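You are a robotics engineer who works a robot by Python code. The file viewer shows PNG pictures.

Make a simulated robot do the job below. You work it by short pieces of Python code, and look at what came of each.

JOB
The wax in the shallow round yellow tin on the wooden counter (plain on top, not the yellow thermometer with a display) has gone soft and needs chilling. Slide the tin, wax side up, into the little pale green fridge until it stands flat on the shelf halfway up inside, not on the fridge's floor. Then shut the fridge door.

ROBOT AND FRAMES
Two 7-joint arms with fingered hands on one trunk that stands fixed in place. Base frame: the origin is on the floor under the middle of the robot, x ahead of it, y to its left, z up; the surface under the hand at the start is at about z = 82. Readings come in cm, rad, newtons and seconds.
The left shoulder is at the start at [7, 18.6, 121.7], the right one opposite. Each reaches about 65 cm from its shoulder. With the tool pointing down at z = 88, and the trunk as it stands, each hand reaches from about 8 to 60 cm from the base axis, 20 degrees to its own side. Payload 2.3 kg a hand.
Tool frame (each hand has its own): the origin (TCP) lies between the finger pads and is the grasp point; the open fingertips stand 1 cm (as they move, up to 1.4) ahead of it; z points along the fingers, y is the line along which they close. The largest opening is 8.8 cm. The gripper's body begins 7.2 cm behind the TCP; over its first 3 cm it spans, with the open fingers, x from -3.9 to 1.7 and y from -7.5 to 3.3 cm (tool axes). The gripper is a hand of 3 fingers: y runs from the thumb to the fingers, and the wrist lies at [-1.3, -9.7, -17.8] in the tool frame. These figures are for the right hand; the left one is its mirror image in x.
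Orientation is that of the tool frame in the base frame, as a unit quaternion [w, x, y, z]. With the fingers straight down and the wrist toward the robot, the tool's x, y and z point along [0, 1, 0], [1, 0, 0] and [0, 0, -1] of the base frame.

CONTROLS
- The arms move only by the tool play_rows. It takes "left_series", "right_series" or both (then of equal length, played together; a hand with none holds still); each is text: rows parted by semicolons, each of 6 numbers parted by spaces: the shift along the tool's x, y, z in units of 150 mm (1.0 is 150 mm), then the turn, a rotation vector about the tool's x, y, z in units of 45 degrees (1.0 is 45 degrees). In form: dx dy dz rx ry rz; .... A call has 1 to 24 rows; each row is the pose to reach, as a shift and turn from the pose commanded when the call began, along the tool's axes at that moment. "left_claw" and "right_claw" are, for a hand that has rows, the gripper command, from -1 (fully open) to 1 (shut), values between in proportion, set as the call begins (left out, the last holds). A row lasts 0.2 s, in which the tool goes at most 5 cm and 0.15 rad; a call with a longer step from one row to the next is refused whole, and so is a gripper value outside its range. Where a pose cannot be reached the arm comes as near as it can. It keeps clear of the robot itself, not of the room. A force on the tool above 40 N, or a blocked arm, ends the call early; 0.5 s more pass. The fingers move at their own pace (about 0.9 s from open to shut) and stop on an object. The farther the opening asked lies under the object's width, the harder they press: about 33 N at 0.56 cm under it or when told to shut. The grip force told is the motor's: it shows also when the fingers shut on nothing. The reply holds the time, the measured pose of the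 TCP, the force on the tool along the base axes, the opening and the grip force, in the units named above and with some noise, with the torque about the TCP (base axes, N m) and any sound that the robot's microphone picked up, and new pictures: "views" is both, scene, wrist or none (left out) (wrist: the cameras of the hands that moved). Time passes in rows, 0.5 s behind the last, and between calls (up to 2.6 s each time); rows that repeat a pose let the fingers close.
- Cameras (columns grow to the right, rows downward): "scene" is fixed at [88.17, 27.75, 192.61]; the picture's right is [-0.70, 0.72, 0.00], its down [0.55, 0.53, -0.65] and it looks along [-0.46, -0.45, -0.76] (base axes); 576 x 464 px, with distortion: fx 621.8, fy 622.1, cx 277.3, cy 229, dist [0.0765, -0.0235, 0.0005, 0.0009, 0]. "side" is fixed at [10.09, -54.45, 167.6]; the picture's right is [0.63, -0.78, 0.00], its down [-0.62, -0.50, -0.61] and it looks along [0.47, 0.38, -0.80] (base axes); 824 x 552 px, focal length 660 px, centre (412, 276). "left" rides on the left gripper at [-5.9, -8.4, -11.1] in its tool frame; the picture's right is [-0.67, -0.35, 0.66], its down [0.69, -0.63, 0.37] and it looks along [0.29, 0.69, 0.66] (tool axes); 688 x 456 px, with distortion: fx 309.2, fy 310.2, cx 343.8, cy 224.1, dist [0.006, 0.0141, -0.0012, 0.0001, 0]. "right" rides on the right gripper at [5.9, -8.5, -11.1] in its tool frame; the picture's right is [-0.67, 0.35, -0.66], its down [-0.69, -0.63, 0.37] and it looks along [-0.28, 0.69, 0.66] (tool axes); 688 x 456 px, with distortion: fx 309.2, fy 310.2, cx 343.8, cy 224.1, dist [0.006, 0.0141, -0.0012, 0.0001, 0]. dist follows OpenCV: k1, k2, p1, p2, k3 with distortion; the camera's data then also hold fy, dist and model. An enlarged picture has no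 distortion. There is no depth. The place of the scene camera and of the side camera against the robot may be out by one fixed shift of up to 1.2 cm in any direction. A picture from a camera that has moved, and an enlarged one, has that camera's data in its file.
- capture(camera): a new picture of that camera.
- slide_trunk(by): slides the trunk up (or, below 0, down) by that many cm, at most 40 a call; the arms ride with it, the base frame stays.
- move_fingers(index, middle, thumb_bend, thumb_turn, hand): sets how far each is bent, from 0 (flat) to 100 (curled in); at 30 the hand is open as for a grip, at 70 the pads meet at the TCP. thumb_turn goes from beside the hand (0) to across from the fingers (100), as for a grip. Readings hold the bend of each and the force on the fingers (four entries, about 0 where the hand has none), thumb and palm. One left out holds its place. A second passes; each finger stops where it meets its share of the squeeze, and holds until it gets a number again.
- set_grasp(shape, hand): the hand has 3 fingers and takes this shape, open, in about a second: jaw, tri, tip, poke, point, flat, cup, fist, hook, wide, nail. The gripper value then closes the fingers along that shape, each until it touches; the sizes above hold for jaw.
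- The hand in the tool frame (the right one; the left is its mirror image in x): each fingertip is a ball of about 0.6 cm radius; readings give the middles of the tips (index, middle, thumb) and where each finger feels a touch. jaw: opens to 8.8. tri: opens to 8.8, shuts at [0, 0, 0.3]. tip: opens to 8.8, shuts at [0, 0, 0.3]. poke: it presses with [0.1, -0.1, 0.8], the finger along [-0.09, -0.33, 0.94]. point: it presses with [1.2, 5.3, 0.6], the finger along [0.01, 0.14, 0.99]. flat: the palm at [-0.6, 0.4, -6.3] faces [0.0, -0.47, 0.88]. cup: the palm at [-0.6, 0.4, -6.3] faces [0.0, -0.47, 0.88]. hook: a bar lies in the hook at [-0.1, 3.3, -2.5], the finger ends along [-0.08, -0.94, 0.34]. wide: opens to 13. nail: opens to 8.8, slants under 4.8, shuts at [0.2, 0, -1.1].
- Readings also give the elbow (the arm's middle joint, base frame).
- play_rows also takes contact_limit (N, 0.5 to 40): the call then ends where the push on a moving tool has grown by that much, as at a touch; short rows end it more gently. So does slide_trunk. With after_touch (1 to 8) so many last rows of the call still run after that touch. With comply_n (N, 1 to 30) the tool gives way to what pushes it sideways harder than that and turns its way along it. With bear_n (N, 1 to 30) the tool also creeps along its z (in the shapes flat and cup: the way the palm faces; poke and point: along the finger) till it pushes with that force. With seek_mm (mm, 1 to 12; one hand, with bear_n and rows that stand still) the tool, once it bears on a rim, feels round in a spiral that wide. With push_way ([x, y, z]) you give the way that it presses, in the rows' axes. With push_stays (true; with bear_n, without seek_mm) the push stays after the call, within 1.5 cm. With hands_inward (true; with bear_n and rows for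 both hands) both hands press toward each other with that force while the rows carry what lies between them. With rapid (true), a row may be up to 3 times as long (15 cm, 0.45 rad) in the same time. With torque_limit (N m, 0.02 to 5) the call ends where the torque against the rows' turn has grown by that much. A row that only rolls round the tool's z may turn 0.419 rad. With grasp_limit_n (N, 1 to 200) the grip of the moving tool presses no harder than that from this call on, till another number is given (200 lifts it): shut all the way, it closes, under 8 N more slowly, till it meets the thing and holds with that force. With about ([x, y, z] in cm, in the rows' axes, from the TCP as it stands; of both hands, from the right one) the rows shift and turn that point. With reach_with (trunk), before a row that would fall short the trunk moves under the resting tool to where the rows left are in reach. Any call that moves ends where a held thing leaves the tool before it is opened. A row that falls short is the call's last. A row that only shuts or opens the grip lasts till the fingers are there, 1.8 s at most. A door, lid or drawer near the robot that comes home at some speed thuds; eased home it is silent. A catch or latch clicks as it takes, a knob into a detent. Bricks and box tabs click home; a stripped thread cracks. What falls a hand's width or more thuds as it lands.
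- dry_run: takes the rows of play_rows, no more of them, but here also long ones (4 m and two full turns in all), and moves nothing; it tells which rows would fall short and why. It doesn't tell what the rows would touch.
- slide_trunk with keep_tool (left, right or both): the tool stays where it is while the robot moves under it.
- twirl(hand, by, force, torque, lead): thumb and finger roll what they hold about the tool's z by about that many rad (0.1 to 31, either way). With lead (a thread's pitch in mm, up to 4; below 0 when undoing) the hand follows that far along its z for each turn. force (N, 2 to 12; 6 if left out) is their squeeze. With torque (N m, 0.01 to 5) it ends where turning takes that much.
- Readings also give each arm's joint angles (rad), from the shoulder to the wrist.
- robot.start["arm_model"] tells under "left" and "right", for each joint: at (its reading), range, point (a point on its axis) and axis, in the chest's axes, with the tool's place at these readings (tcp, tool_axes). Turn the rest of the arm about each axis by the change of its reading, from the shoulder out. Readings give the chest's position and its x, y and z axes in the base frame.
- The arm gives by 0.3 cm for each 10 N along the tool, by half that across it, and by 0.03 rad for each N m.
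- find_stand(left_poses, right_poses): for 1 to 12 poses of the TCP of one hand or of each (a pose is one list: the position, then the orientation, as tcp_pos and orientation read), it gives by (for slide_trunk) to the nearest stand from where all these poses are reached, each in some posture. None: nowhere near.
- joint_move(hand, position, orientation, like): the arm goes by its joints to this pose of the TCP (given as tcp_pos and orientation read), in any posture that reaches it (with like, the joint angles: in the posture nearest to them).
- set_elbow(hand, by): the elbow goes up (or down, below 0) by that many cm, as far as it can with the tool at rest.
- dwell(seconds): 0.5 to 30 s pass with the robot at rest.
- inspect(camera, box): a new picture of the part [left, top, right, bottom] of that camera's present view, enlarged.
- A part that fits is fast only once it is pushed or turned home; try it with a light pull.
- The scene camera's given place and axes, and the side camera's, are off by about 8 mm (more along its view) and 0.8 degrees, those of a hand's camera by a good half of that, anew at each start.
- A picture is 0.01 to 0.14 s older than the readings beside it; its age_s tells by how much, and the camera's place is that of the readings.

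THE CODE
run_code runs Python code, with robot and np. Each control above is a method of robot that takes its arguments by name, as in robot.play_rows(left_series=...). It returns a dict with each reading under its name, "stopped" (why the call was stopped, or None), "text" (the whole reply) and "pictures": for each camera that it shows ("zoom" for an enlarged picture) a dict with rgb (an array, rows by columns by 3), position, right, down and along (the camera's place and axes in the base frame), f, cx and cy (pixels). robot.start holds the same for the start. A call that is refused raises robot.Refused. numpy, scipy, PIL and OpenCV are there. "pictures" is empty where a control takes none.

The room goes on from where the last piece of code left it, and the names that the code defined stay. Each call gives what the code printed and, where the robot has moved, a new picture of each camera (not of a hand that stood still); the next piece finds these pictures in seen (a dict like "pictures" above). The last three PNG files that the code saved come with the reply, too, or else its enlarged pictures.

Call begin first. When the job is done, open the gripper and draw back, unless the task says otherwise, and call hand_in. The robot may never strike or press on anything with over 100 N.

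Request:
begin()

```text
The code runs in /workdir/runs/start0.
time_s: 0.0
left_tcp_pos: [37.13, -5.51, 115.03]
left_orientation: [0.0, 0.706, 0.708, 0.0]
left_ft_force: [1.2, 0.6, 0.4]
left_wrist_torque: [0.03, -0.01, 0.02]
left_width: 8.77
left_grasp_force: 0.1
left_shape: jaw
left_bend: [30.0, 30.0, 30.0, 97.0]
left_finger forces: [0.0, 0.0, 0.1, 0.0, 0.0, 0.0]
left_fingertips: [[-0.52, 4.87, 0.25], [0.88, 5.09, 0.34], [0.03, -5.03, 0.1]]
left_joint angles: [2.463, -0.031, 1.197, 1.726, 1.77, 1.166, -1.47]
left_elbow: [21.9, 15.78, 138.74]
right_tcp_pos: [22.97, -35.64, 123.01]
right_orientation: [-0.001, 0.707, 0.707, -0.001]
right_ft_force: [0.0, 0.7, 0.3]
right_wrist_torque: [-0.01, -0.01, -0.01]
right_width: 8.75
right_grasp_force: 0.1
right_shape: jaw
right_bend: [30.0, 30.0, 30.0, 97.0]
right_finger forces: [0.1, 0.0, 0.0, 0.1, 0.0, 0.0]
right_fingertips: [[0.52, 4.95, 0.23], [-0.94, 4.97, 0.27], [0.05, -5.03, 0.09]]
right_joint angles: [2.656, -0.218, -1.742, 2.044, -2.072, 1.599, 1.271]
right_elbow: [17.26, -15.65, 142.07]
trunk travel left (down, up): [-77.5, 6.5]
chest position: [0.35, -0.21, 121.72]
chest axes: [[1.0, 0.0004, -0.0034], [-0.0004, 1.0, 0.002], [0.0034, -0.002, 1.0]]
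at 0 s; pictures: scene, right, left, side
```

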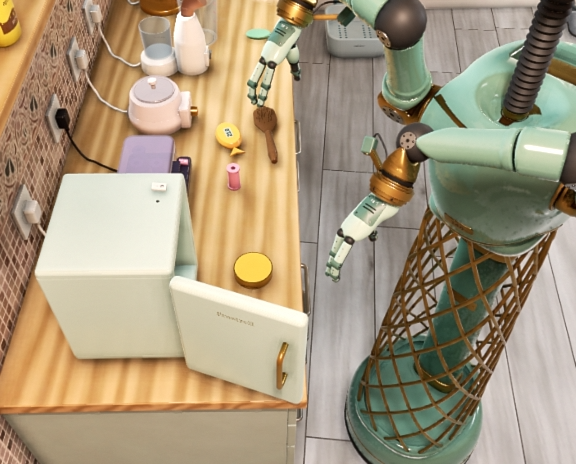

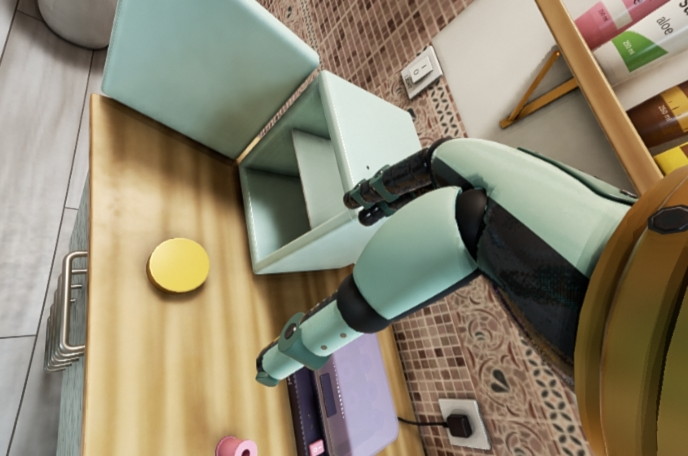

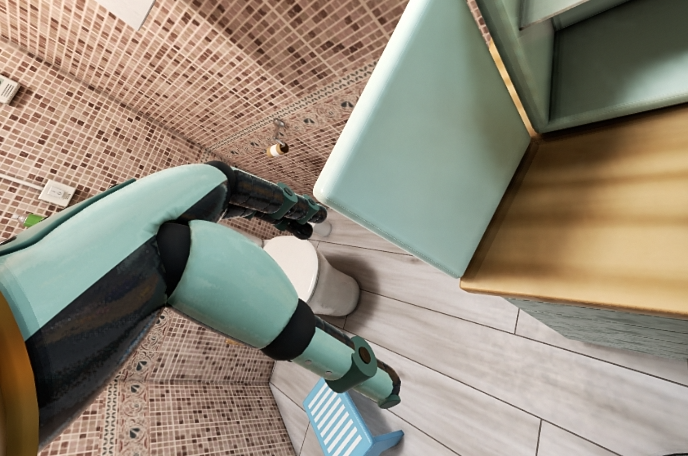

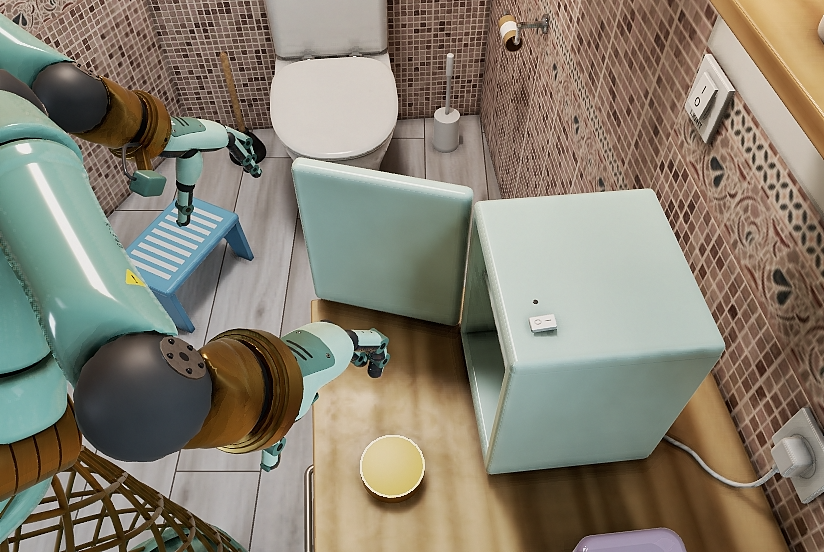

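```python
import numpy as np, cv2
from PIL import Image
print(robot.start.keys())
for k,v in robot.start['pictures'].items():
    print(k,{a:(b if a!='rgb' else b.shape) for a,b in v.items()})
print(robot.start['arm_model'])
r=robot.inspect(camera='side',box=[330,400,470,520]); Image.fromarray(r['pictures']['zoom']['rgb']).save('a.png')
print({a:(b if a!='rgb' else b.shape) for a,b in r['pictures']['zoom'].items()})
r=robot.inspect(camera='right',box=[120,40,420,320]); Image.fromarray(r['pictures']['zoom']['rgb']).save('b.png')
r=robot.inspect(camera='scene',box=[20,150,330,420]); Image.fromarray(r['pictures']['zoom']['rgb']).save('c.png')
```

```text
dict_keys(['stopped', 'text', 'time_s', 'left_tcp_pos', 'left_orientation', 'left_ft_force', 'left_wrist_torque', 'left_width', 'left_grasp_force', 'left_shape', 'left_bend', 'left_finger forces', 'left_fingertips', 'left_joint angles', 'left_elbow', 'right_tcp_pos', 'right_orientation', 'right_ft_force', 'right_wrist_torque', 'right_width', 'right_grasp_force', 'right_shape', 'right_bend', 'right_finger forces', 'right_fingertips', 'right_joint angles', 'right_elbow', 'trunk travel left (down, up)', 'chest position', 'chest axes', 'pictures', 'arm_model'])
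scene {'position': array([ 88.17,  27.75, 192.61]), 'right': array([-0.6975,  0.7166,  0.    ]), 'down': array([ 0.5476,  0.5329, -0.6451]), 'along': array([-0.4623, -0.4499, -0.7641]), 'f': 621.8, 'cx': 277.3, 'cy': 229.0, 'fy': 622.1, 'dist': array([ 0.0765, -0.0235,  0.0005,  0.0009,  0.    ]), 'model': 'radial', 'age_s': 0.136, 'rgb': (464, 576, 3)}
right {'position': array([ 14.5 , -29.76, 134.1 ]), 'right': array([ 0.3507, -0.6695,  0.6548]), 'down': array([-0.6285, -0.6866, -0.3655]), 'along': array([ 0.6943, -0.2834, -0.6616]), 'f': 309.2, 'cx': 343.8, 'cy': 224.1, 'fy': 310.2, 'dist': array([ 0.006 ,  0.0141, -0.0012,  0.0001,  0.    ]), 'model': 'radial', 'age_s': 0.137, 'rgb': (456, 688, 3)}
left {'position': array([ 28.64, -11.31, 126.03]), 'right': array([-0.3469, -0.6693, -0.657 ]), 'down': array([-0.6307,  0.685 , -0.3647]), 'along': array([ 0.6942,  0.2878, -0.6597]), 'f': 309.2, 'cx': 343.8, 'cy': 224.1, 'fy': 310.2, 'dist': array([ 0.006 ,  0.0141, -0.0012,  0.0001,  0.    ]), 'model': 'radial', 'age_s': 0.127, 'rgb': (456, 688, 3)}
side {'position': array([ 10.09, -54.45, 167.6 ]), 'right': array([ 0.6286, -0.7777,  0.    ]), 'down': array([-0.6184, -0.4998, -0.6065]), 'along': array([ 0.4717,  0.3812, -0.7951]), 'f': 660.0, 'cx': 412.0, 'cy': 276.0, 'age_s': 0.115, 'rgb': (552, 824, 3)}
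{'left': {'at': [2.46231, -0.03072, 1.19817, 1.72631, 1.76959, 1.16623, -1.46974], 'range': [[-1.15192, 2.96706], [-0.40143, 2.56563], [-2.56563, 2.56563], [0.03491, 2.51327], [-2.86234, 2.86234], [-2.00713, 2.00713], [-3.00197, 3.00197]], 'point': [[6.59, 13.46, -0.03], [6.59, 18.83, -0.04], [10.88, 18.63, 5.31], [21.51, 16.02, 17.23], [24.15, 9.43, 16.44], [26.53, -3.72, 11.18], [29.87, -3.73, 6.81]], 'axis': [[0.0, -1.0, 0.002], [-0.7801, 0.0012, 0.6256], [-0.6253, 0.0292, -0.7798], [0.7336, 0.3628, -0.5747], [-0.166, 0.9156, 0.3661], [0.7909, -0.0981, 0.604], [-0.6068, 0.0021, 0.7949]], 'slides': [False, False, False, False, False, False, False], 'tcp': [36.33, -5.04, -6.54], 'tool_axes': [[-0.001, 1.0, -0.0034], [1.0, 0.001, 0.0062], [0.0062, -0.0034, -1.0]]}, 'right': {'at': [2.65674, -0.21747, -1.74114, 2.04308, -2.07118, 1.59855, 1.27025], 'range': [[-1.15192, 2.96706], [-0.40143, 2.56563], [-2.56563, 2.56563], [0.03491, 2.51327], [-2.86234, 2.86234], [-2.00713, 2.00713], [-3.00197, 3.00197]], 'point': [[6.59, -12.98, 0.02], [6.59, -18.35, 0.03], [9.69, -16.86, 5.97], [16.82, -15.59, 20.44], [15.99, -22.61, 21.46], [12.37, -36.33, 19.24], [15.7, -36.35, 14.87]], 'axis': [[0.0, -1.0, 0.002], [0.8863, -0.0009, -0.463], [0.4521, 0.2175, 0.865], [0.8904, -0.1664, -0.4236], [-0.2518, -0.9554, -0.1541], [0.7598, -0.2938, 0.58], [0.6062, -0.0024, -0.7953]], 'slides': [False, False, False, False, False, False, False], 'tcp': [22.15, -35.12, 1.51], 'tool_axes': [[-0.0004, 1.0, -0.0033], [1.0, 0.0004, 0.0055], [0.0055, -0.0033, -1.0]]}}
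{'position': array([ 10.09, -54.45, 167.6 ]), 'right': array([ 0.6286, -0.7777,  0.    ]), 'down': array([-0.6184, -0.4998, -0.6065]), 'along': array([ 0.4717,  0.3812, -0.7951]), 'f': 3035.8, 'cx': 467.2, 'cy': -570.4, 'age_s': 0.115, 'rgb': (552, 824, 3)}
at 0 s; pictures: a.png, b.png, c.png
```

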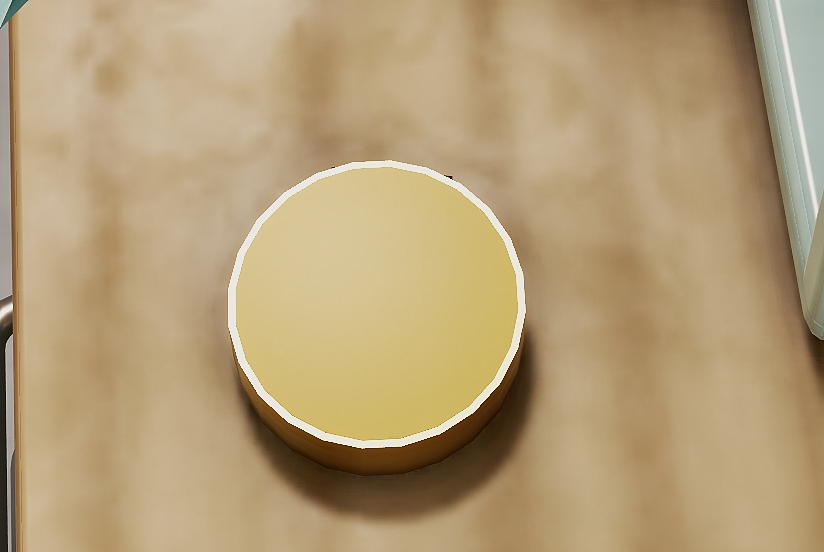

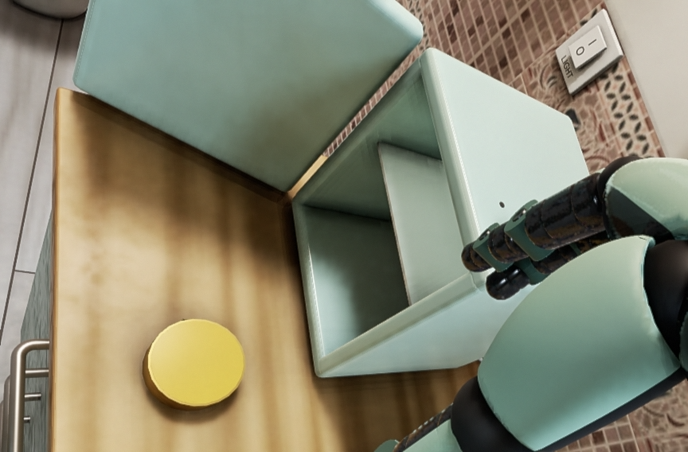

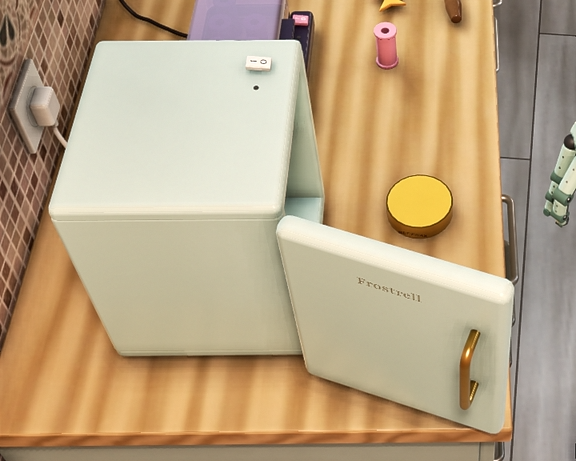

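```python
from scipy.spatial.transform import Rotation as Rot
np.set_printoptions(precision=2,suppress=True,linewidth=160)
def ray(c,u,v):
    fy=c.get('fy',c['f'])
    if 'dist' in c:
        K=np.array([[c['f'],0,c['cx']],[0,fy,c['cy']],[0,0,1]])
        x,y=cv2.undistortPoints(np.array([[[u,v]]],float),K,np.array(c['dist']))[0,0]
    else:
        x,y=(u-c['cx'])/c['f'],(v-c['cy'])/fy
    d=x*np.array(c['right'])+y*np.array(c['down'])+np.array(c['along'])
    return np.array(c['position'],float),d/np.linalg.norm(d)
def onz(c,u,v,z):
    o,d=ray(c,u,v); return o+d*(z-o[2])/d[2]
def proj(c,P):
    P=np.atleast_2d(P)-c['position']
    X=np.stack([P@c['right'],P@c['down'],P@c['along']],1)
    K=np.array([[c['f'],0,c['cx']],[0,c.get('fy',c['f']),c['cy']],[0,0,1]])
    return cv2.projectPoints(X,np.zeros(3),np.zeros(3),K,np.array(c.get('dist',np.zeros(5)),float))[0][:,0]
def tri(*obs):
    A=np.zeros((3,3));b=np.zeros(3);rs=[]
    for c,u,v in obs:
        o,d=ray(c,u,v);M=np.eye(3)-np.outer(d,d);A+=M;b+=M@o;rs.append((o,M))
    p=np.linalg.solve(A,b)
    return p,np.array([np.linalg.norm(M@(p-o)) for o,M in rs])
S0=robot.start['pictures']
sc,si,ri,le=S0['scene'],S0['side'],S0['right'],S0['left']
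print('tin top',tri((sc,253,268),(si,392.3,465.5),(ri,179.5,264.5)))
print('fr top front near(right)',tri((sc,186,175),(si,511,365)))
print('fr top front far(left)',tri((sc,174,276),(si,476,203),(ri,324,70)))
print('fr top back near',tri((sc,63,175),(si,724,348)))
print('fr top back far',tri((sc,36,273),(si,653,190)))
print('fr bot front near',tri((si,488,474),(ri,255,274)))
print('fr bot front far',tri((si,461,331),(ri,239,163),(le,540,135)))
print('door top free',tri((sc,305,317),(si,294,161),(le,316,193)))
print('door bot free',tri((si,316,296),(le,461,277),(ri,102,92)))
print('counter corner',tri((sc,306,403),(si,312,300),(le,461,282),(ri,91,95)))
for b,n in (([440,170,740,490],'a'),):
    r=robot.inspect(camera='side',box=b); Image.fromarray(r['pictures']['zoom']['rgb']).save(n+'.png')
r=robot.inspect(camera='scene',box=[220,240,290,300]); Image.fromarray(r['pictures']['zoom']['rgb']).save('b.png'); zs=r['pictures']['zoom']
r=robot.inspect(camera='left',box=[420,0,688,180]); Image.fromarray(r['pictures']['zoom']['rgb']).save('c.png')
```

```text
tin top (array([ 34.22, -31.51,  84.45]), array([0.47, 0.7 , 0.95]))
fr top front near(right) (array([ 41.21, -41.65, 110.93]), array([0.08, 0.08]))
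fr top front far(left) (array([ 57.43, -25.68, 110.76]), array([0.18, 0.55, 0.52]))
fr top back near (array([ 56.73, -57.4 , 110.76]), array([0.36, 0.36]))
fr top back far (array([ 72.31, -41.66, 110.77]), array([0.16, 0.16]))
fr bot front near (array([ 42.34, -41.66,  81.47]), array([0.66, 0.66]))
fr bot front far (array([ 57.21, -25.64,  83.61]), array([0.95, 0.92, 0.09]))
door top free (array([ 48.55,  -4.58, 111.45]), array([0.25, 0.4 , 0.46]))
door bot free (array([47.61, -4.94, 84.73]), array([0.79, 0.37, 0.52]))
counter corner (array([47.93, -3.7 , 82.15]), array([0.19, 0.79, 0.75, 0.7 ]))
at 0 s; pictures: a.png, b.png, c.png
```

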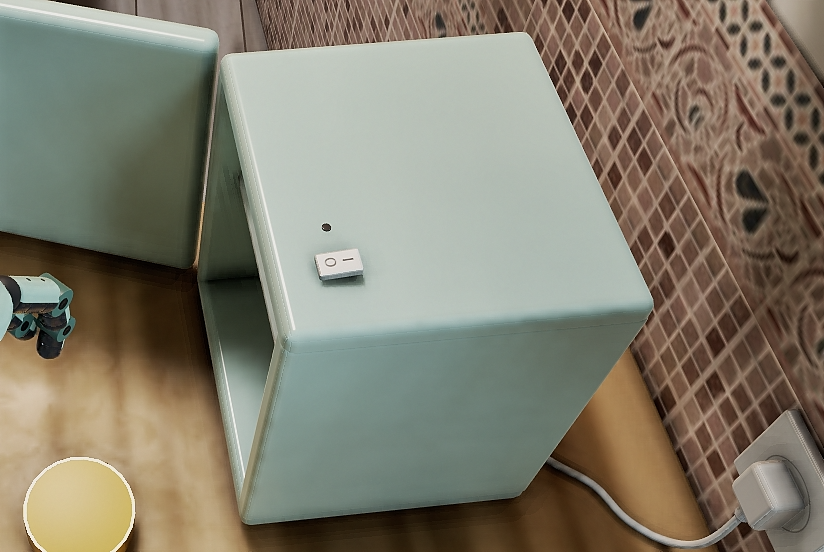

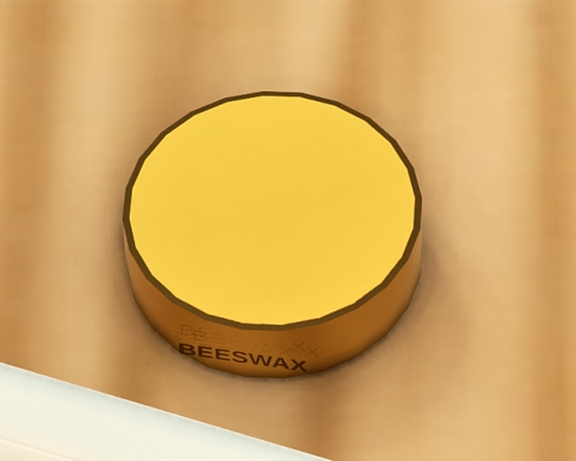

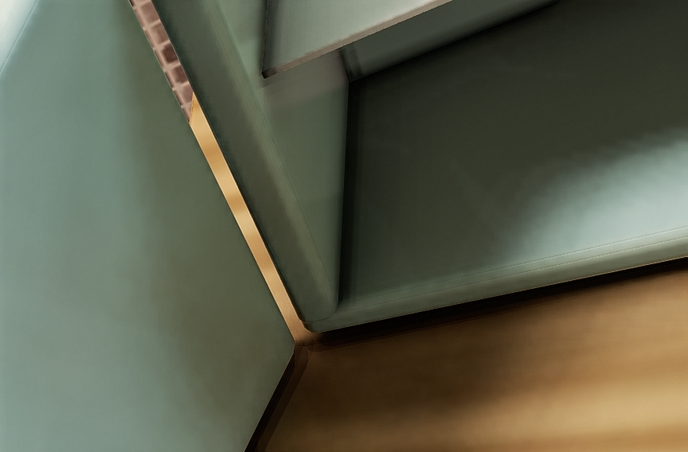

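```python
ST=dict(robot.start)
def upd(r):
    for k,v in r.items():
        if k not in('pictures','text'): ST[k]=v
    return r
def q2R(q): return Rot.from_quat([q[1],q[2],q[3],q[0]]).as_matrix()
def R2q(R):
    q=Rot.from_matrix(R).as_quat(); return [q[3],q[0],q[1],q[2]]
def pose(h): return np.array(ST[h+'_tcp_pos'],float),q2R(ST[h+'_orientation'])
def Rgrip(psi,th):
    p,t=np.radians([psi,th])
    z=np.array([np.cos(t)*np.cos(p),np.cos(t)*np.sin(p),-np.sin(t)]);y=np.array([np.sin(p),-np.cos(p),0])
    return np.stack([np.cross(y,z),y,z],1)
def rowstr(p0,R0,L):
    out=[]
    for p,R in L:
        d=R0.T@(p-p0)/15; rv=Rot.from_matrix(R0.T@R).as_rotvec()/(np.pi/4)
        out.append(' '.join('%.5f'%a for a in list(d)+list(rv)))
    return '; '.join(out)
def interp(p0,R0,p1,R1,step=2.5,rstep=0.1):
    rv=Rot.from_matrix(R0.T@R1).as_rotvec()
    n=max(1,int(np.ceil(max(np.linalg.norm(p1-p0)/step,np.linalg.norm(rv)/rstep))))
    return [(p0+(p1-p0)*i/n,R0@Rot.from_rotvec(rv*i/n).as_matrix()) for i in range(1,n+1)]
def brief(h):
    p,R=pose(h)
    print(h,'t',ST['time_s'],'p',p,'z',R[:,2],'y',R[:,1],'F',ST[h+'_ft_force'],'T',ST[h+'_wrist_torque'],'w',ST[h+'_width'],'g',ST[h+'_grasp_force'],'elb',ST[h+'_elbow'],'stop',ST['stopped'])
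def play(h,L,**kw):
    while L:
        p0,R0=pose(h)
        r=upd(robot.play_rows(**{h+'_series':rowstr(p0,R0,L[:24])},**kw)); L=L[24:]
        ex=[l for l in r['text'].split('\n') if not l.startswith(('left_','right_','time_s','chest','trunk travel'))]
        if ex: print(ex)
        if r['stopped']: break
    brief(h); return r
def go(h,p1,R1=None,step=2.5,rstep=0.1,**kw):
    p0,R0=pose(h)
    return play(h,interp(p0,R0,np.array(p1,float),R0 if R1 is None else R1,step,rstep),**kw)
def dry(h,wps,step=4,rstep=0.14):
    p0,R0=pose(h);L=[];a,b=p0,R0
    for p,R in wps:
        L+=interp(a,b,np.array(p,float),R,step,rstep);a,b=np.array(p,float),R
    if len(L)>24: L=[L[i] for i in np.linspace(0,len(L)-1,24).round().astype(int)]
    r=robot.dry_run(**{h+'_series':rowstr(p0,R0,L)}); print(len(L),r['text']); return r
def save(img,n): Image.fromarray(img).save(n+'.png')
def zoom(cam,box,n):
    z=robot.inspect(camera=cam,box=box)['pictures']['zoom']; save(z['rgb'],n); return z
for psi in(-5,-20,-35):
  for th in (25,):
    R=Rgrip(psi,th)
    print(psi,th,robot.find_stand(right_poses=[[34.2,-31.5,83.4]+R2q(R),[34.2,-31.5,100]+R2q(R),[55,-39,98.5]+R2q(R)])['text'])
dry('right',[((30,-30,104),Rgrip(-15,25))])
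dry('left',[((30,20,118),pose('left')[1])])
```

```text
-5 25 by: 0.0
-20 25 by: 0.0
-35 25 by: -10.0
15 right hand would fall short: row 5, 6, 7, 8, 9, 10, 11, 12, 13, 14, 15 (row 5: joint 4 at its end (1 is at the shoulder); short by 1.2 cm and 0.105 rad; the last pose is in reach with the trunk moved by 5.0 cm; with reach_with the robot looks for a place from which the rows are in reach)
right fingertips at the last pose, as now bent (base frame): [[29.0, -34.7, 104.4], [28.5, -34.6, 103.1], [31.3, -25.0, 104.0]]
7 every row is in reach
left fingertips at the last pose, as now bent (base frame): [[34.8, 19.7, 117.7], [34.9, 21.1, 117.6], [24.9, 20.2, 117.8]]
at 0 s; pictures: scene, side
```

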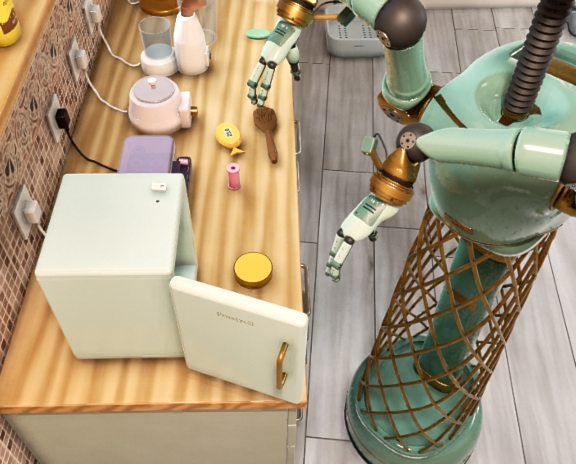

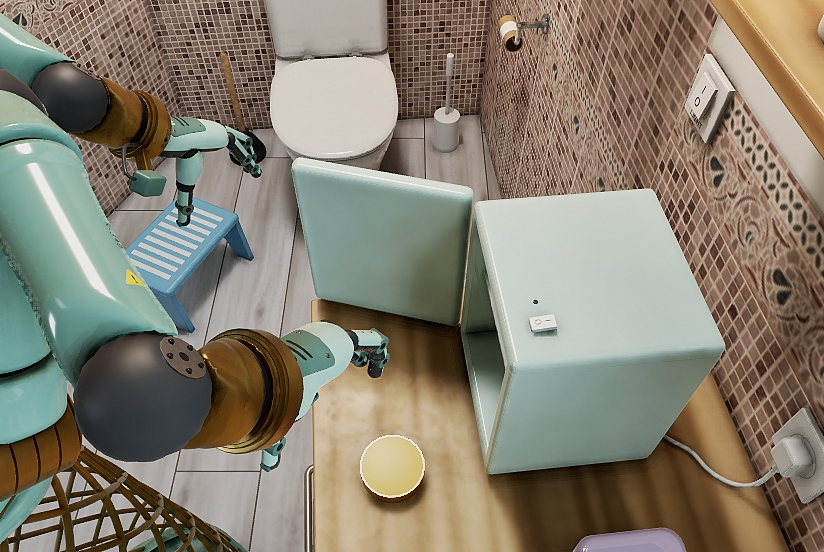

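```python
go('left',(32,22,118),step=3.5)
dry('right',[((29,-33,108),Rgrip(0,75)),((34,-30,97),Rgrip(-12,25))])
dry('right',[((29,-33,106),Rgrip(0,80)),((34,-30,97),Rgrip(-12,25)),((34.2,-31.5,84),Rgrip(-12,25))])
```

```text
["left joints allow a turn about the tool's z of: [0.524, -5.411]"]
left t 2.3 p [ 31.96  22.4  117.73] z [ 0.   -0.01 -1.  ] y [1. 0. 0.] F [-0.2, -0.8, 0.0] T [-0.01, 0.05, 0.02] w 8.77 g 0.0 elb [11.17, 40.11, 128.14] stop None
19 right hand would fall short: row 6, 7, 8, 9, 10, 11, 12, 13, 14, 15, 16, 17, 18, 19 (row 6: joint 2, 4 at its end (1 is at the shoulder); short by 0.7 cm and 0.07 rad; another posture of the arm reaches the last pose; with reach_with the robot looks for a place from which the rows are in reach)
right fingertips at the last pose, as now bent (base frame): [[33.3, -35.0, 97.3], [32.8, -35.0, 96.0], [35.1, -25.3, 96.9]]
24 right hand would fall short: row 6, 7, 8, 9, 10, 11, 12, 13, 14, 15, 16, 17, 18, 19, 20, 21, 22, 23, 24 (row 6: joint 2, 4 at its end (1 is at the shoulder); short by 1.1 cm and 0.087 rad; another posture of the arm reaches the last pose; with reach_with the robot looks for a place from which the rows are in reach)
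right fingertips at the last pose, as now bent (base frame): [[33.6, -36.5, 84.3], [33.1, -36.5, 83.0], [35.3, -26.8, 83.9]]
at 2 s; pictures: scene, right, left, side
```

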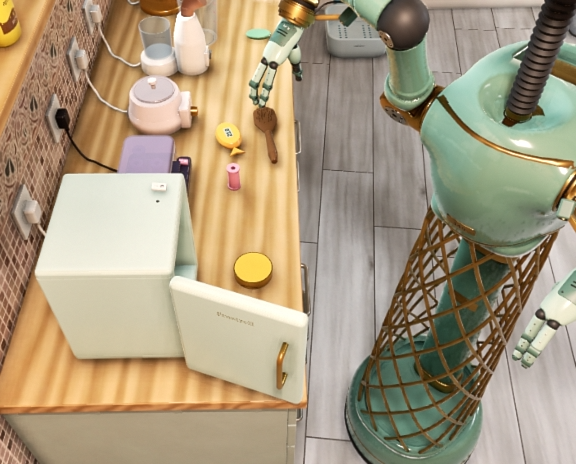

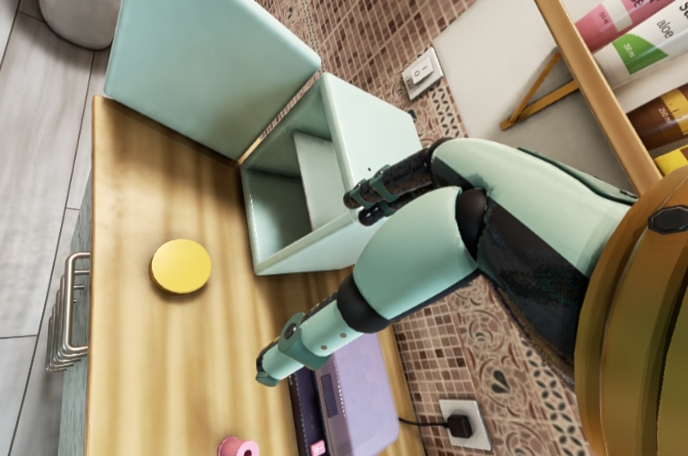

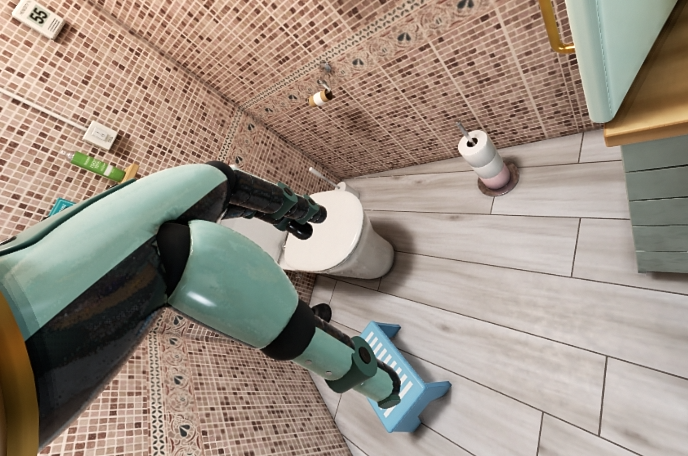

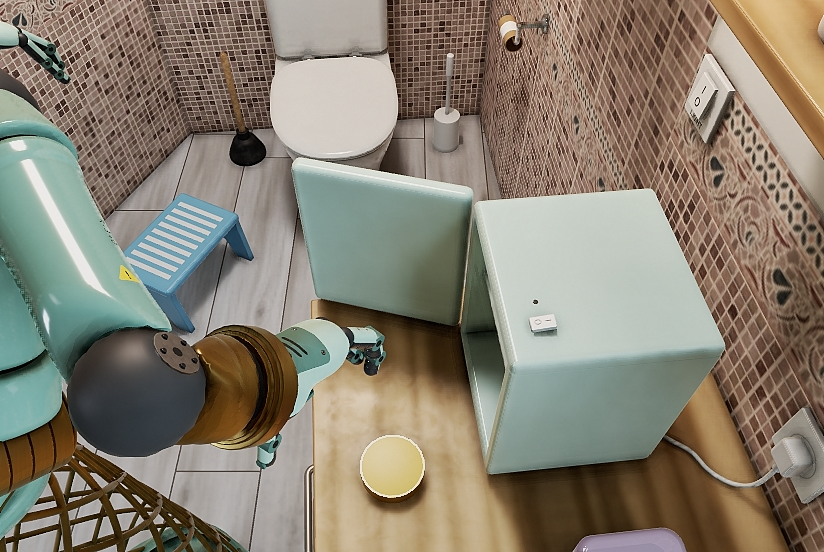

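```python
from scipy.optimize import least_squares
AM=robot.start['arm_model']
def chest(): return np.array(ST['chest position'],float),np.array(ST['chest axes'],float).T
def fk(h,q,dz=0):
    m=AM[h];R=np.eye(3);t=np.zeros(3);pts=[]
    for i in range(7):
        a=np.array(m['axis'][i]);a=a/np.linalg.norm(a);p=np.array(m['point'][i])
        pts.append(R@p+t)
        Ri=Rot.from_rotvec(a*(q[i]-m['at'][i])).as_matrix()
        t=R@(p-Ri@p)+t;R=R@Ri
    c,C=chest();c=c+[0,0,dz]
    return c+C@(R@np.array(m['tcp'])+t),C@R@np.array(m['tool_axes']).T,np.array([c+C@p for p in pts])
def ik(h,p,R,q0,dz=0,wq=0.02):
    rg=np.array(AM[h]['range']);q0=np.clip(q0,rg[:,0]+.02,rg[:,1]-.02)
    def f(q):
        a,b,_=fk(h,q,dz); return np.r_[a-p,20*Rot.from_matrix(b@R.T).as_rotvec(),wq*(q-q0)]
    s=least_squares(f,q0,bounds=(rg[:,0]+.01,rg[:,1]-.01)); return s.x,np.linalg.norm(s.fun[:6])
print(fk('right',ST['right_joint angles'])[0],pose('right')[0],ST['chest position'])
rng=np.random.default_rng(0);rg=np.array(AM['right']['range'])
for name,p,R in(('hover',(34,-30,98),Rgrip(-12,25)),('pick',(34.2,-31.5,83.4),Rgrip(-12,25)),('shelf',(55,-39,98.5),Rgrip(-12,25))):
    print(name);sol=[]
    for k in range(25):
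        q,e=ik('right',np.array(p),R,rng.uniform(rg[:,0],rg[:,1]))
        if e<0.1: sol.append(q)
    for q in sorted(sol,key=lambda q:q[2]): print(q,'elb',fk('right',q)[2][3],'marg %.2f'%np.min(np.r_[q-rg[:,0],rg[:,1]-q]))
```

```text
[ 22.53 -35.01 123.25] [ 22.94 -35.31 123.05] [0.27, 0.2, 121.79]
hover
[ 2.96  2.39 -0.61  2.33 -0.77  1.81 -0.3 ] elb [  5.52 -32.87 104.22] marg 0.01
[ 2.93  2.42 -0.57  2.33 -0.79  1.79 -0.33] elb [  5.03 -32.41 103.89] marg 0.04
[ 2.84  2.56 -0.43  2.33 -0.87  1.66 -0.44] elb [  3.02 -30.07 102.55] marg 0.01
[ 1.7  -0.39 -0.15  2.33 -2.15 -1.32 -1.16] elb [ 28.25  -9.74 122.38] marg 0.01
[ 1.7  -0.39 -0.15  2.33  1.    1.32  1.98] elb [ 28.25  -9.74 122.4 ] marg 0.01
[ 1.7  -0.39 -0.15  2.33  1.    1.32  1.98] elb [ 28.25  -9.74 122.4 ] marg 0.01
[ 1.7  -0.39 -0.15  2.33  1.    1.32  1.98] elb [ 28.25  -9.74 122.4 ] marg 0.01
[ 1.69  0.22  0.18  2.33 -2.38 -1.83 -1.58] elb [ 29.37 -22.82 122.39] marg 0.18
[ 1.67  0.34  0.25  2.33 -2.45 -1.91 -1.67] elb [ 28.77 -25.14 121.8 ] marg 0.10
[1.63 0.47 0.34 2.33 0.59 2.   1.35] elb [ 27.74 -27.75 120.9 ] marg 0.01
[ 0.11  0.95  2.17  2.33 -0.59  2.   -0.06] elb [  9.8  -35.64 107.2 ] marg 0.01
[ 0.11  0.95  2.17  2.33 -0.59  2.   -0.06] elb [  9.8  -35.64 107.2 ] marg 0.01
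[ 0.11  0.95  2.17  2.33 -0.59  2.   -0.06] elb [  9.8  -35.64 107.2 ] marg 0.01
[-0.01  0.88  2.32  2.33  2.48 -1.94  2.99] elb [  8.24 -34.85 106.08] marg 0.01
[-0.03  0.88  2.34  2.33 -0.67  1.93 -0.16] elb [  8.   -34.72 105.94] marg 0.08
[-0.2   0.73  2.56  2.33 -0.78  1.8  -0.31] elb [  5.24 -32.61 104.03] marg 0.01
[-0.2   0.73  2.56  2.33 -0.78  1.8  -0.31] elb [  5.24 -32.61 104.03] marg 0.01
pick
[ 1.03 -0.39 -0.48  1.55 -1.95 -1.12 -1.27] elb [ 24.25 -10.45 108.91] marg 0.01
[ 1.03 -0.39 -0.48  1.55  1.19  1.12  1.88] elb [ 24.26 -10.45 108.92] marg 0.01
[ 1.03 -0.39 -0.48  1.55  1.19  1.12  1.88] elb [ 24.26 -10.45 108.92] marg 0.01
[ 1.07 -0.29 -0.34  1.55 -2.05 -1.23 -1.32] elb [ 25.32 -12.43 109.37] marg 0.11
[ 1.08 -0.28 -0.34  1.55  1.09  1.24  1.82] elb [ 25.38 -12.56 109.4 ] marg 0.12
[ 0.99  0.47  0.57  1.55 -2.85 -1.78 -1.95] elb [ 23.35 -27.42 108.76] marg 0.01
[0.93 0.54 0.7  1.55 0.17 1.8  1.1 ] elb [ 22.1  -28.77 108.28] marg 0.21
[ 0.62  0.72  1.22  1.55 -0.21  1.79  0.76] elb [ 17.1  -31.64 106.28] marg 0.21
[ 0.5   0.74  1.4   1.55 -0.33  1.76  0.66] elb [ 15.34 -32.01 105.57] marg 0.24
[ 0.44  0.75  1.49  1.55 -0.38  1.75  0.62] elb [ 14.5  -32.1  105.23] marg 0.26
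[ 0.41  0.75  1.53  1.55  2.74 -1.74 -2.54] elb [ 14.19 -32.1  105.09] marg 0.12
[ 0.28  0.74  1.73  1.55 -0.52  1.69  0.5 ] elb [ 12.32 -32.03 104.34] marg 0.31
[ 0.18  0.73  1.87  1.55 -0.6   1.65  0.44] elb [ 10.97 -31.79 103.78] marg 0.35
[-0.21  0.48  2.56  1.55 -1.    1.33  0.13] elb [  4.37 -27.64 101.04] marg 0.01
shelf
[ 0.62 -0.12 -2.56  1.22  2.03 -0.62  2.04] elb [ 21.65 -16.74 104.28] marg 0.01
[ 1.15 -0.38 -1.49  1.22 -2.85 -0.01 -0.26] elb [ 26.97 -11.86 112.63] marg 0.01
[ 1.18 -0.38 -1.43  1.22  1.28  0.04  1.84] elb [ 27.22 -11.91 113.16] marg 0.03
[ 1.5  -0.23 -0.82  1.22 -1.87 -0.4  -1.8 ] elb [ 29.36 -14.61 118.68] marg 0.17
[ 1.7   0.23 -0.03  1.22  0.87  0.88  0.91] elb [ 29.24 -23.38 122.54] marg 0.63
[1.7  0.25 0.   1.22 0.85 0.89 0.9 ] elb [ 29.15 -23.77 122.54] marg 0.65
[1.7  0.32 0.11 1.22 0.79 0.95 0.83] elb [ 28.78 -25.09 122.41] marg 0.72
[1.7  0.34 0.15 1.22 0.76 0.97 0.81] elb [ 28.63 -25.55 122.33] marg 0.75
[1.67 0.44 0.31 1.22 0.67 1.04 0.71] elb [ 27.99 -27.23 121.84] marg 0.84
[1.58 0.59 0.61 1.22 0.5  1.14 0.54] elb [ 26.62 -29.82 120.31] marg 0.87
[ 1.53  0.64  0.74  1.22 -2.71 -1.17 -2.67] elb [ 26.02 -30.64 119.49] marg 0.15
[1.44 0.71 0.96 1.22 0.33 1.21 0.36] elb [ 25.07 -31.68 118.1 ] marg 0.79
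[1.39 0.73 1.04 1.22 0.28 1.23 0.32] elb [ 24.7 -32.  117.5] marg 0.78
[1.22 0.78 1.37 1.22 0.14 1.26 0.17] elb [ 23.46 -32.68 115.34] marg 0.75
[1.15 0.79 1.49 1.22 0.08 1.26 0.11] elb [ 23.   -32.78 114.47] marg 0.74
[ 0.73  0.68  2.29  1.22  2.85 -1.22  2.88] elb [ 20.52 -31.29 108.81] marg 0.01
[ 0.62  0.58  2.56  1.22  2.71 -1.17  2.73] elb [ 19.89 -29.71 106.83] marg 0.01
at 2 s; pictures: none, as the robot has not moved
```

```python
F0=np.array([49.3,-33.7,82.]);U=np.array([0.703,-0.711,0]);W=np.array([0.711,0.703,0]);Z=np.array([0,0,1.])
def tof(P): P=np.array(P)-F0; return np.stack([P@U,P@W,P[...,2]+82],-1)
def fromf(u,w,z): return F0+u*U+w*W+(z-82)*Z
for n,(u,v) in dict(spool=(233,186),thermo=(229,135),spat=(272,160),stapler=(184,160),purple=(147,155)).items(): print(n,onz(sc,u,v,84),tof(onz(sc,u,v,84)))
q0=np.array(ST['right_joint angles'])
def plan(wps,qs,dz=0):
    q=np.array(qs,float)
    for p,R in wps:
        def f(x):
            a,b,_=fk('right',x,dz); m=(x-rg.mean(1))/(rg[:,1]-rg[:,0])*2
            return np.r_[10*(a-p),200*Rot.from_matrix(b@R.T).as_rotvec(),m**4,0.1*(x-q)]
        s=least_squares(f,np.clip(q,rg[:,0]+.02,rg[:,1]-.02),bounds=(rg[:,0]+.01,rg[:,1]-.01));q=s.x
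        print(np.array(p),q,'err %.2f'%(np.linalg.norm(s.fun[:6])/10),'elb',fk('right',q,dz)[2][3],'marg %.2f'%np.min(np.r_[q-rg[:,0],rg[:,1]-q]))
    return q
for psi,th,dz in((-12,28,0),(-12,28,-5),(0,28,0),(0,28,-5),(-20,28,-3)):
    print(psi,th,dz);R=Rgrip(psi,th)
    plan([((34.2,-31.5,83.4),R),((35,-31,89),R),((42.5,-27.5,99.5),R),((55,-39,99),R)],[0.3,0.75,1.7,1.55,-0.5,1.7,0.5],dz)
for goal,R in(((38,-22,122),Rgrip(0,45)),((32,-30,120),Rgrip(0,70)),((25,-40,115),Rgrip(-30,60))):
    print(goal);qg=plan([(goal,R)],[1.5,0.9,1.0,2,0,1.5,0.3])
    for s in np.linspace(0,1,9):
        a,b,pts=fk('right',q0+(qg-q0)*s);print('   ',a,b[:,2],'elb',pts[3],'wr',pts[5])
```

```text
spool [ 20.18 -53.42  84.  ] [ -6.45 -34.57  84.  ]
thermo [  8.23 -67.68  84.  ] [ -4.72 -53.09  84.  ]
spat [  7.09 -53.02  84.  ] [-15.94 -43.59  84.  ]
stapler [ 22.56 -68.86  84.  ] [  6.2  -43.73  84.  ]
purple [ 27.9  -76.92  84.  ] [ 15.69 -45.6   84.  ]
-12 28 0
[ 34.2 -31.5  83.4] [ 0.23  0.76  1.83  1.6  -0.52  1.67  0.41] err 0.00 elb [ 11.57 -32.33 104.35] marg 0.34
[ 35 -31  89] [ 0.19  0.86  1.97  1.91 -0.52  1.78  0.21] err 0.00 elb [ 10.96 -34.16 105.85] marg 0.23
[ 42.5 -27.5  99.5] [ 0.46  0.72  2.19  2.06 -0.41  1.96 -0.27] err 0.00 elb [ 16.25 -31.94 106.  ] marg 0.05
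[ 55 -39  99] [1.31 0.79 1.27 1.25 0.24 1.25 0.13] err 0.00 elb [ 23.82 -32.8  116.7 ] marg 0.76
-12 28 -5
[ 34.2 -31.5  83.4] [ 0.18  0.88  1.95  1.9  -0.53  1.77  0.25] err 0.00 elb [ 10.59 -34.44 101.04] marg 0.24
[ 35 -31  89] [ 0.18  0.95  2.08  2.15 -0.49  1.89  0.06] err 0.00 elb [ 10.65 -35.62 102.37] marg 0.12
[ 42.5 -27.5  99.5] [ 0.38  0.6   2.48  2.2  -0.53  2.   -0.63] err 0.00 elb [ 15.9  -30.02  99.34] marg 0.01
[ 55 -39  99] [1.47 0.86 1.25 1.4  0.32 1.32 0.03] err 0.00 elb [ 23.21 -34.15 114.49] marg 0.68
0 28 0
[ 34.2 -31.5  83.4] [ 0.26  0.89  1.68  1.65 -0.61  1.52  0.48] err 0.00 elb [ 11.34 -34.53 106.34] marg 0.48
[ 35 -31  89] [ 0.29  1.03  1.75  1.96 -0.56  1.62  0.31] err 0.00 elb [ 11.18 -36.65 108.87] marg 0.38
[ 42.5 -27.5  99.5] [ 0.78  1.    1.71  2.18 -0.19  1.8   0.  ] err 0.00 elb [ 17.13 -36.27 112.09] marg 0.20
[ 55 -39  99] [1.33 0.93 1.23 1.36 0.11 1.04 0.13] err 0.00 elb [ 21.64 -35.21 117.44] marg 0.97
0 28 -5
[ 34.2 -31.5  83.4] [ 0.26  1.04  1.74  1.94 -0.58  1.61  0.35] err 0.00 elb [ 10.78 -36.78 103.93] marg 0.39
[ 35 -31  89] [ 0.35  1.16  1.77  2.21 -0.49  1.71  0.21] err 0.00 elb [ 11.12 -38.27 106.55] marg 0.29
[ 42.5 -27.5  99.5] [2.16 0.19 0.12 2.32 0.65 1.43 1.19] err 0.00 elb [ 26.83 -22.11 127.53] marg 0.19
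[ 55 -39  99] [2.01 0.48 0.05 1.5  0.49 0.83 0.79] err 0.00 elb [ 26.31 -28.48 123.47] marg 0.88
-20 28 -3
[ 34.2 -31.5  83.4] [ 0.17  0.72  2.03  1.73 -0.52  1.81  0.26] err 0.00 elb [ 11.01 -31.77 100.78] marg 0.19
[ 35 -31  89] [ 0.11  0.75  2.22  1.99 -0.57  1.92  0.01] err 0.00 elb [ 10.19 -32.54 101.21] marg 0.09
[ 42.5 -27.5  99.5] [ 0.35  0.43  2.52  2.03 -0.72  1.99 -0.64] err 0.00 elb [ 15.93 -26.47  99.41] marg 0.01
[ 55 -39  99] [1.53 0.67 1.01 1.22 0.52 1.35 0.21] err 0.00 elb [ 25.89 -30.93 116.97] marg 0.65
(38, -22, 122)
[ 38 -22 122] [ 2.71  0.69  0.96  2.31  1.51  1.76 -0.02] err 0.00 elb [ 15.93 -31.14 138.5 ] marg 0.20
    [ 22.53 -35.01 123.25] [ 0. -0. -1.] elb [ 17.23 -15.51 142.19] wr [ 12.83 -36.26 141.02]
    [ 33.08 -32.51 122.82] [ 0.38  0.15 -0.91] elb [ 17.83 -18.08 142.05] wr [ 17.96 -38.16 135.1 ]
    [ 40.81 -29.37 125.26] [ 0.7   0.3  -0.65] elb [ 18.27 -20.4  141.67] wr [ 22.57 -37.21 129.42]
    [ 45.36 -28.   129.01] [ 0.9   0.32 -0.3 ] elb [ 18.52 -22.46 141.19] wr [ 26.35 -33.85 125.05]
    [ 47.26 -28.87 131.58] [ 0.99  0.16 -0.03] elb [ 18.53 -24.32 140.67] wr [ 29.   -28.86 122.74]
    [ 47.27 -30.39 131.29] [ 1.   -0.09  0.03] elb [ 18.3  -26.04 140.16] wr [ 30.27 -23.27 122.83]
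    [ 45.88 -30.29 128.35] [ 0.96 -0.25 -0.15] elb [ 17.79 -27.71 139.67] wr [ 29.97 -18.13 125.14]
    [ 42.96 -27.28 124.59] [ 0.87 -0.22 -0.44] elb [ 17.   -29.4  139.15] wr [ 28.03 -14.3  129.06]
    [ 38. -22. 122.] [ 0.71 -0.   -0.71] elb [ 15.93 -31.14 138.5 ] wr [ 24.53 -12.32 133.68]
(32, -30, 120)
[ 32 -30 120] [ 2.84  1.06  0.89  2.26  1.63  1.99 -0.6 ] err 0.00 elb [ 12.06 -37.18 133.65] marg 0.02
    [ 22.53 -35.01 123.25] [ 0. -0. -1.] elb [ 17.23 -15.51 142.19] wr [ 12.83 -36.26 141.02]
    [ 32.9  -33.21 123.18] [ 0.43  0.14 -0.89] elb [ 17.48 -19.15 142.21] wr [ 17.2  -39.   134.64]
    [ 40.24 -31.64 126.62] [ 0.79  0.24 -0.56] elb [ 17.47 -22.53 141.77] wr [ 21.35 -38.75 128.61]
    [ 43.83 -32.81 131.22] [ 0.98  0.14 -0.15] elb [ 17.2  -25.59 140.98] wr [ 25.07 -35.98 124.2 ]
    [ 44.16 -36.57 133.55] [ 0.98 -0.17  0.1 ] elb [ 16.68 -28.36 139.95] wr [ 28.03 -31.63 122.29]
    [ 42.5  -40.21 131.73] [ 0.86 -0.51  0.01] elb [ 15.9  -30.86 138.73] wr [ 29.81 -26.9  123.17]
    [ 39.97 -40.62 126.85] [ 0.71 -0.61 -0.35] elb [ 14.86 -33.15 137.32] wr [ 30.01 -22.95 126.46]
    [ 36.73 -36.65 122.05] [ 0.55 -0.4  -0.73] elb [ 13.57 -35.26 135.65] wr [ 28.34 -20.64 131.25]
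    [ 32. -30. 120.] [ 0.34 -0.   -0.94] elb [ 12.06 -37.18 133.65] wr [ 24.72 -20.32 136.27]
(25, -40, 115)
[ 25 -40 115] [2.96 1.07 0.29 2.41 1.46 2.   0.05] err 4.29 elb [ 11.15 -37.81 132.97] marg 0.01
    [ 22.53 -35.01 123.25] [ 0. -0. -1.] elb [ 17.23 -15.51 142.19] wr [ 12.83 -36.26 141.02]
    [ 31.39 -34.22 123.71] [ 0.43  0.15 -0.89] elb [ 17.02 -19.19 142.44] wr [ 15.36 -39.08 135.16]
    [ 37.4  -34.42 126.96] [ 0.78  0.23 -0.59] elb [ 16.57 -22.7  142.18] wr [ 17.97 -39.67 129.47]
    [ 39.98 -37.01 130.64] [ 0.97  0.13 -0.2 ] elb [ 15.92 -25.97 141.47] wr [ 20.6  -38.27 124.79]
    [ 39.52 -41.41 132.  ] [ 0.99 -0.15  0.06] elb [ 15.13 -28.95 140.38] wr [ 23.07 -35.41 121.76]
    [ 37.15 -45.47 129.6 ] [ 0.87 -0.49  0.07] elb [ 14.23 -31.62 138.95] wr [ 25.1  -31.79 120.69]
    [ 34.06 -46.75 124.14] [ 0.7  -0.69 -0.18] elb [ 13.25 -33.99 137.23] wr [ 26.36 -28.16 121.56]
    [ 30.88 -44.04 117.95] [ 0.53 -0.64 -0.55] elb [ 12.21 -36.05 135.24] wr [ 26.56 -25.16 123.97]
    [ 27.42 -38.05 113.57] [ 0.36 -0.35 -0.86] elb [ 11.15 -37.81 132.97] wr [ 25.53 -23.24 127.29]
at 2 s; pictures: none, as the robot has not moved
```

```python
for goal,R in(((42,-27,120),Rgrip(10,25)),((42,-30,119),Rgrip(10,30)),((44,-27,119),Rgrip(0,25))):
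    qg,e=ik('right',np.array(goal),R,np.array([2.3,0.7,0.5,2.2,0.6,1.3,0.5]));print(goal,qg,e)
    for s in np.linspace(0,1,7):
        a,b,pts=fk('right',q0+(qg-q0)*s);print('   ',a,b[:,2],'elb',pts[3],'wr',pts[5])
    plan([((42,-27,z),R) for z in (115,110,105,100)],qg)
```

```text
(42, -27, 120) [2.96 0.75 0.23 2.5  0.76 1.27 0.31] 0.4078144062130715
    [ 22.53 -35.01 123.25] [ 0. -0. -1.] elb [ 17.23 -15.51 142.19] wr [ 12.83 -36.26 141.02]
    [ 32.36 -34.37 122.35] [ 0.42  0.13 -0.9 ] elb [ 16.91 -19.18 142.5 ] wr [ 16.34 -38.66 134.03]
    [ 39.31 -33.69 123.98] [ 0.74  0.22 -0.64] elb [ 16.34 -22.58 142.31] wr [ 19.82 -37.75 127.85]
    [ 43.09 -34.13 125.57] [ 0.91  0.17 -0.37] elb [ 15.56 -25.68 141.75] wr [ 22.89 -34.26 123.74]
    [ 44.45 -34.42 125.05] [ 0.96  0.06 -0.26] elb [ 14.6  -28.46 140.88] wr [ 25.   -29.35 122.37]
    [ 44.19 -32.37 122.58] [ 0.95  0.03 -0.31] elb [ 13.46 -30.98 139.74] wr [ 25.59 -24.34 123.61]
    [ 42.33 -27.04 120.09] [ 0.89  0.15 -0.43] elb [ 12.18 -33.29 138.31] wr [ 24.34 -20.35 126.65]
[ 42 -27 115] [ 2.71 -0.05 -0.15  2.5   0.42  0.97  1.31] err 0.98 elb [ 18.52 -17.26 141.64] marg 0.01
[ 42 -27 110] [ 2.43  0.18 -0.05  2.5   0.39  1.34  1.24] err 0.20 elb [ 23.25 -22.2  137.45] marg 0.01
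[ 42 -27 105] [ 2.15  0.17 -0.04  2.41  0.35  1.49  1.34] err 0.00 elb [ 26.95 -22.05 132.33] marg 0.10
[ 42 -27 100] [ 1.9   0.13 -0.04  2.25  0.36  1.56  1.43] err 0.00 elb [ 29.08 -21.13 126.97] marg 0.26
(42, -30, 119) [ 2.96  1.17  0.32  2.46  0.73  1.41 -0.15] 0.00010205861835237224
    [ 22.53 -35.01 123.25] [ 0. -0. -1.] elb [ 17.23 -15.51 142.19] wr [ 12.83 -36.26 141.02]
    [ 32.15 -34.64 121.37] [ 0.43  0.16 -0.89] elb [ 16.88 -20.77 142.37] wr [ 16.07 -39.66 132.67]
    [ 39.05 -34.51 122.5 ] [ 0.77  0.22 -0.59] elb [ 16.08 -25.65 141.52] wr [ 19.43 -38.89 125.25]
    [ 42.68 -35.93 123.81] [ 0.94  0.11 -0.32] elb [ 14.97 -29.95 139.84] wr [ 22.66 -35.07 120.7 ]
    [ 43.83 -37.13 122.92] [ 0.97 -0.06 -0.25] elb [ 13.65 -33.6  137.46] wr [ 25.07 -30.03 119.9 ]
    [ 43.55 -35.41 120.42] [ 0.93 -0.07 -0.37] elb [ 12.22 -36.59 134.49] wr [ 25.87 -25.66 122.42]
    [ 42. -30. 119.] [ 0.85  0.15 -0.5 ] elb [ 10.76 -38.88 130.99] wr [ 24.53 -23.25 126.79]
[ 42 -27 115] [2.41 1.14 0.71 2.5  0.59 1.6  0.  ] err 0.40 elb [ 15.46 -38.3  128.84] marg 0.01
[ 42 -27 110] [2.51 0.45 0.07 2.5  0.46 1.33 0.85] err 0.01 elb [ 20.86 -27.84 137.29] marg 0.01
[ 42 -27 105] [ 2.23  0.23 -0.01  2.42  0.38  1.39  1.18] err 0.00 elb [ 25.81 -23.4  133.77] marg 0.10
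[ 42 -27 100] [ 1.97  0.18 -0.    2.28  0.37  1.47  1.29] err 0.00 elb [ 28.46 -22.26 128.58] marg 0.24
(44, -27, 119) [2.64 0.71 0.51 2.37 0.86 1.54 0.37] 1.5580069301259386e-05
    [ 22.53 -35.01 123.25] [ 0. -0. -1.] elb [ 17.23 -15.51 142.19] wr [ 12.83 -36.26 141.02]
    [ 33.56 -32.76 121.66] [ 0.39  0.19 -0.9 ] elb [ 18.09 -19.02 141.89] wr [ 18.14 -38.54 133.5 ]
    [ 41.38 -30.27 122.99] [ 0.71  0.34 -0.62] elb [ 18.65 -22.2  141.16] wr [ 22.59 -37.06 126.5 ]
    [ 45.77 -29.87 124.96] [ 0.9   0.31 -0.3 ] elb [ 18.89 -25.03 140.19] wr [ 25.95 -32.71 121.68]
    [ 47.3  -30.8  124.88] [ 0.98  0.13 -0.14] elb [ 18.76 -27.58 139.11] wr [ 28.   -26.92 119.99]
    [ 46.63 -30.45 122.26] [ 0.98 -0.03 -0.21] elb [ 18.24 -29.94 137.97] wr [ 28.51 -21.35 121.48]
    [ 44. -27. 119.] [ 0.91 -0.   -0.42] elb [ 17.31 -32.19 136.76] wr [ 27.35 -17.32 125.37]
[ 42 -27 115] [2.61 0.51 0.31 2.49 0.79 1.49 0.73] err 0.00 elb [ 19.11 -28.61 138.25] marg 0.02
[ 42 -27 110] [2.4  0.19 0.14 2.45 0.71 1.4  1.14] err 0.00 elb [ 23.69 -22.13 137.  ] marg 0.06
[ 42 -27 105] [2.14 0.11 0.1  2.35 0.67 1.47 1.31] err 0.00 elb [ 27.21 -20.37 132.31] marg 0.16
[ 42 -27 100] [1.9  0.07 0.09 2.2  0.65 1.52 1.4 ] err 0.00 elb [ 29.19 -19.62 127.14] marg 0.31
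at 2 s; pictures: none, as the robot has not moved
```

```python
r=upd(robot.joint_move(hand='right',position=[44,-27,120],orientation=R2q(Rgrip(0,25)),like=[2.64,0.71,0.51,2.37,0.86,1.54,0.37]))
brief('right');print(ST['right_joint angles'],ST['chest position'])
dry('right',[((42,-28,110),Rgrip(0,25)),((41,-28,101),Rgrip(0,25))])
dry('right',[((42,-28,110),Rgrip(0,25)),((41,-28,101),Rgrip(0,25)),((34.2,-31.5,90),Rgrip(0,28)),((34.2,-31.5,83.4),Rgrip(0,28))])
```

```text
right t 6.4 p [ 44.   -26.92 120.04] z [ 0.91 -0.   -0.42] y [ 0. -1.  0.] F [-0.2, -1.5, -0.2] T [0.0, -0.01, 0.03] w 8.79 g 0.0 elb [16.7, -32.22, 137.37] stop None
[2.704, 0.684, 0.508, 2.388, 0.916, 1.531, 0.365] [0.36, 0.07, 121.74]
6 every row is in reach
right fingertips at the last pose, as now bent (base frame): [[41.4, -32.9, 101.3], [40.9, -33.0, 100.0], [41.1, -23.0, 100.9]]
12 every row is in reach
right fingertips at the last pose, as now bent (base frame): [[34.6, -36.4, 83.7], [34.0, -36.5, 82.4], [34.2, -26.5, 83.3]]
at 6 s; pictures: scene, right, side
```

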